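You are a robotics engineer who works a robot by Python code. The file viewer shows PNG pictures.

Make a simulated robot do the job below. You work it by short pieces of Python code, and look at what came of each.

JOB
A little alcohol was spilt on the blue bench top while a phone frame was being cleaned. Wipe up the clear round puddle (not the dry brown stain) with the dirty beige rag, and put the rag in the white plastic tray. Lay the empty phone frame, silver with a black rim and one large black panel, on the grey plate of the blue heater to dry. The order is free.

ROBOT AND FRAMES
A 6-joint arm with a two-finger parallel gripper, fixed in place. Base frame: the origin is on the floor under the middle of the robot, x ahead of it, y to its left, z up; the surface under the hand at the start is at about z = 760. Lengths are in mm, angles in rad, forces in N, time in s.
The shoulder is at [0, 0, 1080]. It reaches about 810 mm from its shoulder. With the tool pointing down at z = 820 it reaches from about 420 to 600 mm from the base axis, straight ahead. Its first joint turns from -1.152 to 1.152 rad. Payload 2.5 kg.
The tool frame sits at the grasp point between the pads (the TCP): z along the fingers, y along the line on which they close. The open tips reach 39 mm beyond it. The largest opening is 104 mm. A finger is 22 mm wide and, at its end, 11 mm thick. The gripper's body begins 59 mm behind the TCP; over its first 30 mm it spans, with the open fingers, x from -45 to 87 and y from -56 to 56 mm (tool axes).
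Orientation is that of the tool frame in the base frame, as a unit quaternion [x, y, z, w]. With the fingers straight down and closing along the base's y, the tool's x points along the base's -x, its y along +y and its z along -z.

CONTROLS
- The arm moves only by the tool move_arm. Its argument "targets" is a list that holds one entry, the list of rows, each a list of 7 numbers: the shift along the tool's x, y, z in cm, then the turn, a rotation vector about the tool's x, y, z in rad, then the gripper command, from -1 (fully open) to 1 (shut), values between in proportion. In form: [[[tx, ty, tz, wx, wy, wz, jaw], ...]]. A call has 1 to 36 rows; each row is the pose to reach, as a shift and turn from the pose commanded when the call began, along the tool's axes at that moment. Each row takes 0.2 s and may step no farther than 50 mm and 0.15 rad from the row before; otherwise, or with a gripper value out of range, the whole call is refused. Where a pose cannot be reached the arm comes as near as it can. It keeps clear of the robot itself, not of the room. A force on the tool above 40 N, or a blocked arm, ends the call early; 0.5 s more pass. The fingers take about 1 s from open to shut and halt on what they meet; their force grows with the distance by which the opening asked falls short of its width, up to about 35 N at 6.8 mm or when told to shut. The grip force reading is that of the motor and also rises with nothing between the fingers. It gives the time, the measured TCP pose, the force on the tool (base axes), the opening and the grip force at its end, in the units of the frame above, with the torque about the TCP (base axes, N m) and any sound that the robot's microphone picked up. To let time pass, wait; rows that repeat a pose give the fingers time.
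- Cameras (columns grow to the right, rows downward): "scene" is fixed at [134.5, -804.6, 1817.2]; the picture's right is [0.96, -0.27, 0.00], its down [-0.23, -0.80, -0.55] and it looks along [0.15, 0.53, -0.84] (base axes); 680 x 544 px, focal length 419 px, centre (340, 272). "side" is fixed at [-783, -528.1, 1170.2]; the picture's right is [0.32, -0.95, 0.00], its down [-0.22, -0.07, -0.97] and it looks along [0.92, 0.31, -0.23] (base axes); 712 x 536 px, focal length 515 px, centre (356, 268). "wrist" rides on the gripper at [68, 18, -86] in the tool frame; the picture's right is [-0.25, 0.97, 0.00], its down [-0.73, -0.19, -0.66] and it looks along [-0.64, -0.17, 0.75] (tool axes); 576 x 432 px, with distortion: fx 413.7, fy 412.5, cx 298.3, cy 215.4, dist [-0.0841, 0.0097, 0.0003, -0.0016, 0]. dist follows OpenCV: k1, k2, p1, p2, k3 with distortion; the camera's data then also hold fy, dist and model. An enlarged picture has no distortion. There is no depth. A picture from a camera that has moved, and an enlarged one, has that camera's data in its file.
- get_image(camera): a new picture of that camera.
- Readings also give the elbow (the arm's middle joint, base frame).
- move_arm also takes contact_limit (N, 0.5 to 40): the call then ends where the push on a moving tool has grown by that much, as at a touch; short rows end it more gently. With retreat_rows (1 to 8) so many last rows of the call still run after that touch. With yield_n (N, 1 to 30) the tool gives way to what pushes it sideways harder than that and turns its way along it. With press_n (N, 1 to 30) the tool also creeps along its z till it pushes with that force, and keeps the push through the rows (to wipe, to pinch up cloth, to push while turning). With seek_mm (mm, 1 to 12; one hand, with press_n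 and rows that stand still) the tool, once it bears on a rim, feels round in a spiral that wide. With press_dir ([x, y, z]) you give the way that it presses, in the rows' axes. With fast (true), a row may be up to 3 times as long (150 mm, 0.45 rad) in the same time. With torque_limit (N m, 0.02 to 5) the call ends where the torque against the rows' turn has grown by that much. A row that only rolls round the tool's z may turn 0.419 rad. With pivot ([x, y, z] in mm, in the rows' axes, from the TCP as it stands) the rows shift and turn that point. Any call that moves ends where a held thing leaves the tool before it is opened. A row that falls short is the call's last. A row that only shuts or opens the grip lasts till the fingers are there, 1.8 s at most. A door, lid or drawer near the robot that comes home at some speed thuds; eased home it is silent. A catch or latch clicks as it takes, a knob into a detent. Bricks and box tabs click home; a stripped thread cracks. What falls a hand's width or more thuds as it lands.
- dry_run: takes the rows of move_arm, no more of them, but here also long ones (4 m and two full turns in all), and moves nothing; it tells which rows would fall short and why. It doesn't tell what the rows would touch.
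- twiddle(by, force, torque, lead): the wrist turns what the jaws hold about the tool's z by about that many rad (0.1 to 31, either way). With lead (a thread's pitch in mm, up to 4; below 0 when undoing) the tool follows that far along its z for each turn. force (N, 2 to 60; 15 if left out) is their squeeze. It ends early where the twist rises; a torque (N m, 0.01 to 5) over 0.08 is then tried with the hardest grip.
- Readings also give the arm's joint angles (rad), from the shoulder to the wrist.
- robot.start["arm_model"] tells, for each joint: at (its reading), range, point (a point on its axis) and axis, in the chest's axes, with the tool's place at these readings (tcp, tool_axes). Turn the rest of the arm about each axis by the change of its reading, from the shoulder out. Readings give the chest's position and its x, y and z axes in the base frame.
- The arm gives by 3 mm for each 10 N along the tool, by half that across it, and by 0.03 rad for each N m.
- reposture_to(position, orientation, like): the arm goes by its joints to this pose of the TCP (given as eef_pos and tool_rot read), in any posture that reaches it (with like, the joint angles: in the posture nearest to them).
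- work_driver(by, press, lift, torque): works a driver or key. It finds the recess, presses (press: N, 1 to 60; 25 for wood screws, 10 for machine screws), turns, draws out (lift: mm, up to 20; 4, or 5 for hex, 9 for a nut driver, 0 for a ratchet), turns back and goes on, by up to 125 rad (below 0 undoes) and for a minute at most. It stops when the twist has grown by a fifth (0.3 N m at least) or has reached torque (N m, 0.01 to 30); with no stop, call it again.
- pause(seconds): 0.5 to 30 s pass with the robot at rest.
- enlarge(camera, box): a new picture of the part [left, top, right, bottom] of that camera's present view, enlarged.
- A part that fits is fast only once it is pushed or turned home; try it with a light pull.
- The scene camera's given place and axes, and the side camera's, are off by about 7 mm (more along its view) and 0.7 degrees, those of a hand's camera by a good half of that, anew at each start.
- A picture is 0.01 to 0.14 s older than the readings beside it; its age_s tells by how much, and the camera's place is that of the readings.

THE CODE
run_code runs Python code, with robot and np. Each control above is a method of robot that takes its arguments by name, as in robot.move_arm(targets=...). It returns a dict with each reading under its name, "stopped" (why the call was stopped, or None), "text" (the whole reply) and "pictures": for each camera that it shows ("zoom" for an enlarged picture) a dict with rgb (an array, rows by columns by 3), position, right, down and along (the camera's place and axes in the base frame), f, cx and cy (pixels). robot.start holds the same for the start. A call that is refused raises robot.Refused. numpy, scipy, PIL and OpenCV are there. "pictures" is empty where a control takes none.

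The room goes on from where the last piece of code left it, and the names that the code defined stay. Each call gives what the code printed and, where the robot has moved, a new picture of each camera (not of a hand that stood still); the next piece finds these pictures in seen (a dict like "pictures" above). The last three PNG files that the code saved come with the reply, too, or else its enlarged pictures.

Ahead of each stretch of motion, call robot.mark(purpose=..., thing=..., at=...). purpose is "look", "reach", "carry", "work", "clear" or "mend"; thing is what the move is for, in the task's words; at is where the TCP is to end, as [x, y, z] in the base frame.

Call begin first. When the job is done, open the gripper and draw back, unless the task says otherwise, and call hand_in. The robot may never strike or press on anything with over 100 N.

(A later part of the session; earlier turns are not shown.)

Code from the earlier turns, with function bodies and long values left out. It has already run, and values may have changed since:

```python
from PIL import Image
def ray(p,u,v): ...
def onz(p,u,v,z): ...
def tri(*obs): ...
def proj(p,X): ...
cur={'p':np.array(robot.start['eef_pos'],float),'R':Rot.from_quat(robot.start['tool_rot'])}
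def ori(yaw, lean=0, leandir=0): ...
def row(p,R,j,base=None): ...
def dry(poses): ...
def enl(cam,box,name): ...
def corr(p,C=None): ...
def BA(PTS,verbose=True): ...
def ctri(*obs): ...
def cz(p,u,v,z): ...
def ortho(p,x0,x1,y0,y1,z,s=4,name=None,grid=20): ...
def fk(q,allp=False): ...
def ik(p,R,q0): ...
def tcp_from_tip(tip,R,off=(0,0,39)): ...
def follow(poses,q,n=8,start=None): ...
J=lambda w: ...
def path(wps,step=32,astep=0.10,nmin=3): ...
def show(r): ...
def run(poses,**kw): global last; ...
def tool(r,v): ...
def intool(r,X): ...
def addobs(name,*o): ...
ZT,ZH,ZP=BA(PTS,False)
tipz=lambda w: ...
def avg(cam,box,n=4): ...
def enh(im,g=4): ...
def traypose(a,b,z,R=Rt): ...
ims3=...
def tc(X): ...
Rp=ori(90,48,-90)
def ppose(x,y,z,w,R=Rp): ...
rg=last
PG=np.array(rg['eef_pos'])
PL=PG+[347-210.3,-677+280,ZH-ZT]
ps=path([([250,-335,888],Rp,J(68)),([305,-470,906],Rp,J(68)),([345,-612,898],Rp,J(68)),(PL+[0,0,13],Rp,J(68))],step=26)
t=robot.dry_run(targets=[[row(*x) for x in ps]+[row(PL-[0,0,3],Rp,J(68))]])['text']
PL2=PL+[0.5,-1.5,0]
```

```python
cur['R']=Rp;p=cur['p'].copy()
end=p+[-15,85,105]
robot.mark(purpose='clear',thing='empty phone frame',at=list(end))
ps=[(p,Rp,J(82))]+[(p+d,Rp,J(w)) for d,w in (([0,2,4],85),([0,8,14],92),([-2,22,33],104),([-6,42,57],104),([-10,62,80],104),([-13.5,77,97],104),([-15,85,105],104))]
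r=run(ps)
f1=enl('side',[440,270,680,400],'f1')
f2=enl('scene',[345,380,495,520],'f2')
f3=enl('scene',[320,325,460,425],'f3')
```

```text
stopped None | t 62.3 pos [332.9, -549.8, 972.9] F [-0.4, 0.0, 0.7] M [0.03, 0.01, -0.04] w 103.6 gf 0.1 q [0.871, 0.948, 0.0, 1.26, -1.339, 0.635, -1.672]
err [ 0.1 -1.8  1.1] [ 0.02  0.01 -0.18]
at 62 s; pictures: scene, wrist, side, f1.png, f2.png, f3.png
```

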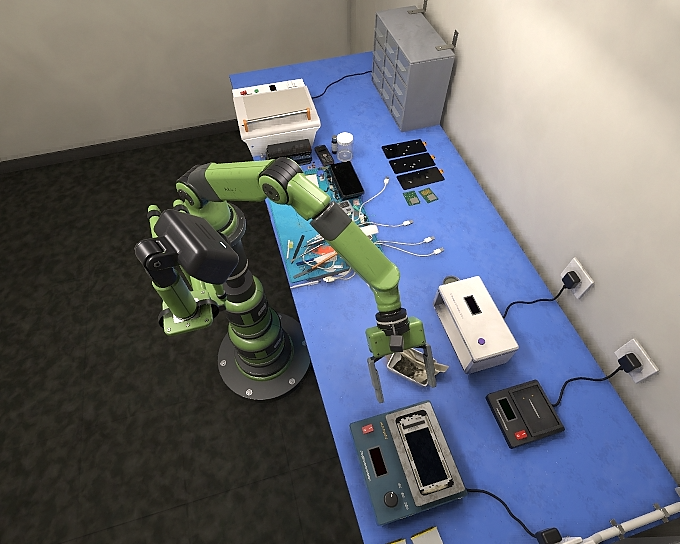

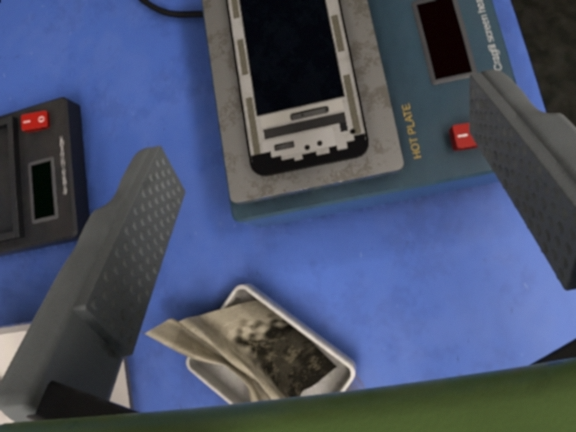

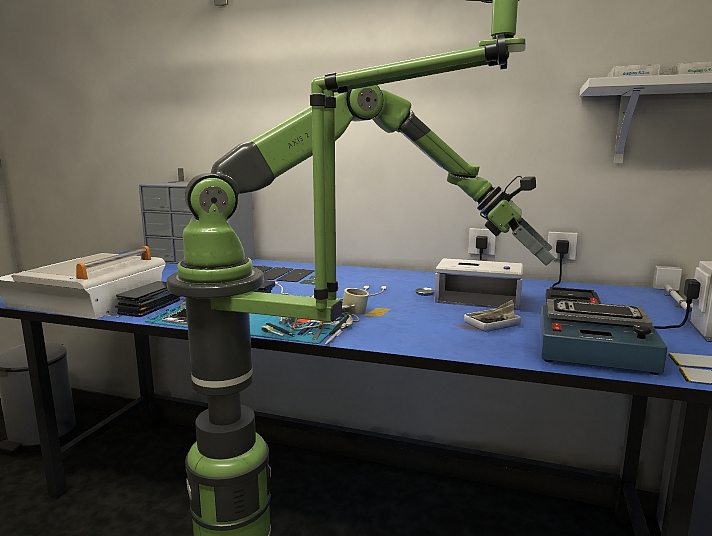

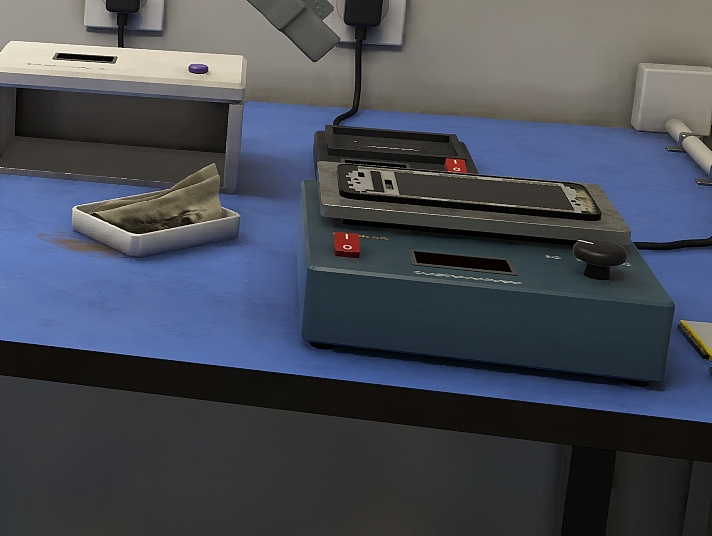

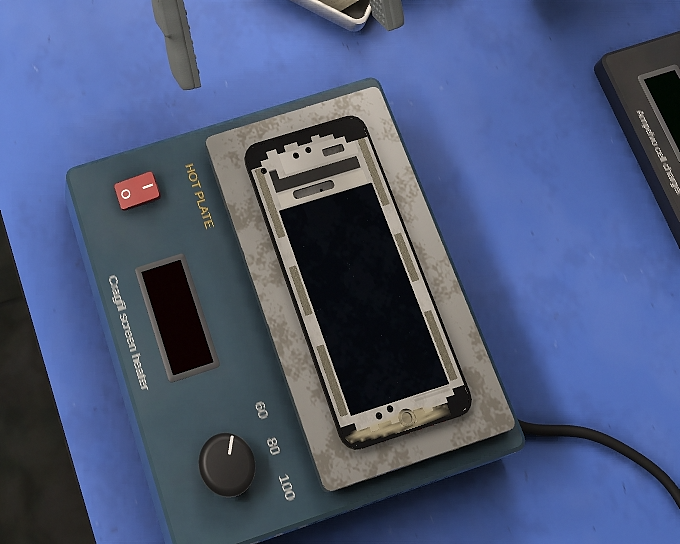

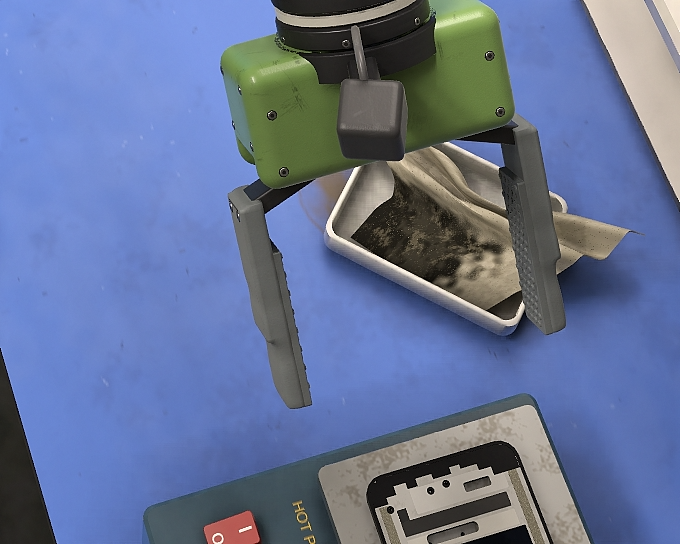

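```python
h1=avg('scene',[310,345,400,417],1);h2=avg('side',[440,315,530,383],1)
ims4=[ortho(p,190,310,-520,-390,ZT,3.5,grid=0) for p in (h1,h2)]
Image.fromarray(np.vstack([np.hstack([enh(i) for i in ims3]),np.hstack([enh(i) for i in ims4])])).save('o1.png')
k3=enl('wrist',[130,250,372,432],'k3')
W5=dict(seen['wrist'],cam='wrist')
print('tail tip',tc(ctri((f3,641,233),(W5,146,332))[0]))
for u,v in ((326,235),(507,326),(566,203)): print(tc(cz(f3,u,v,779.5)))
```

```text
tail tip [ 81.59  36.79 777.46]
[-62.68 -45.11 779.5 ]
[ 40.05 -42.67 779.5 ]
[ 40.43  34.4  779.5 ]
at 62 s; pictures: o1.png, k3.png
```

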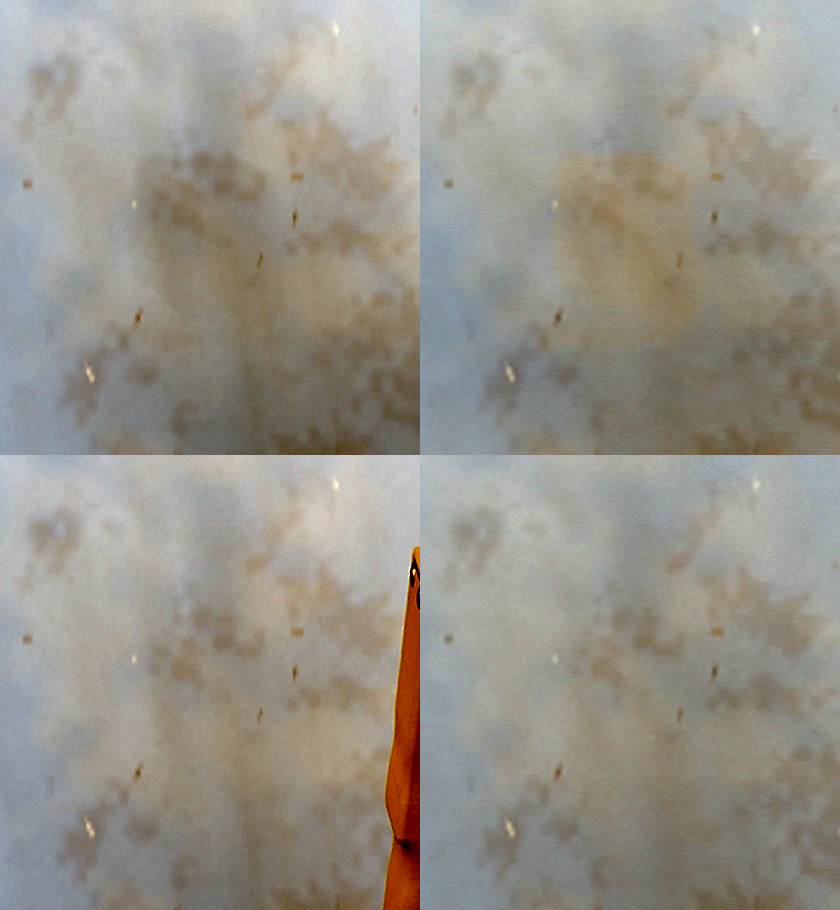

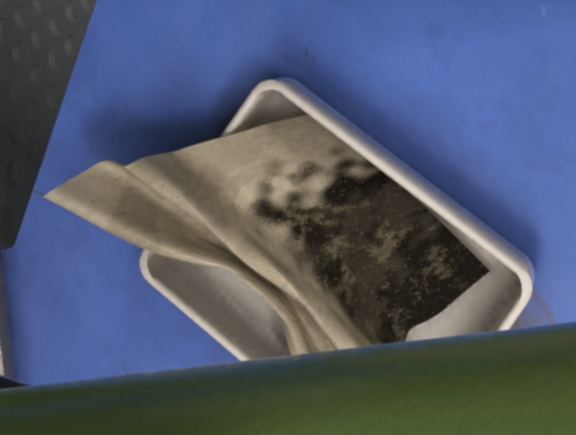

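Request:
hand_in()

```text
Handed in.
```

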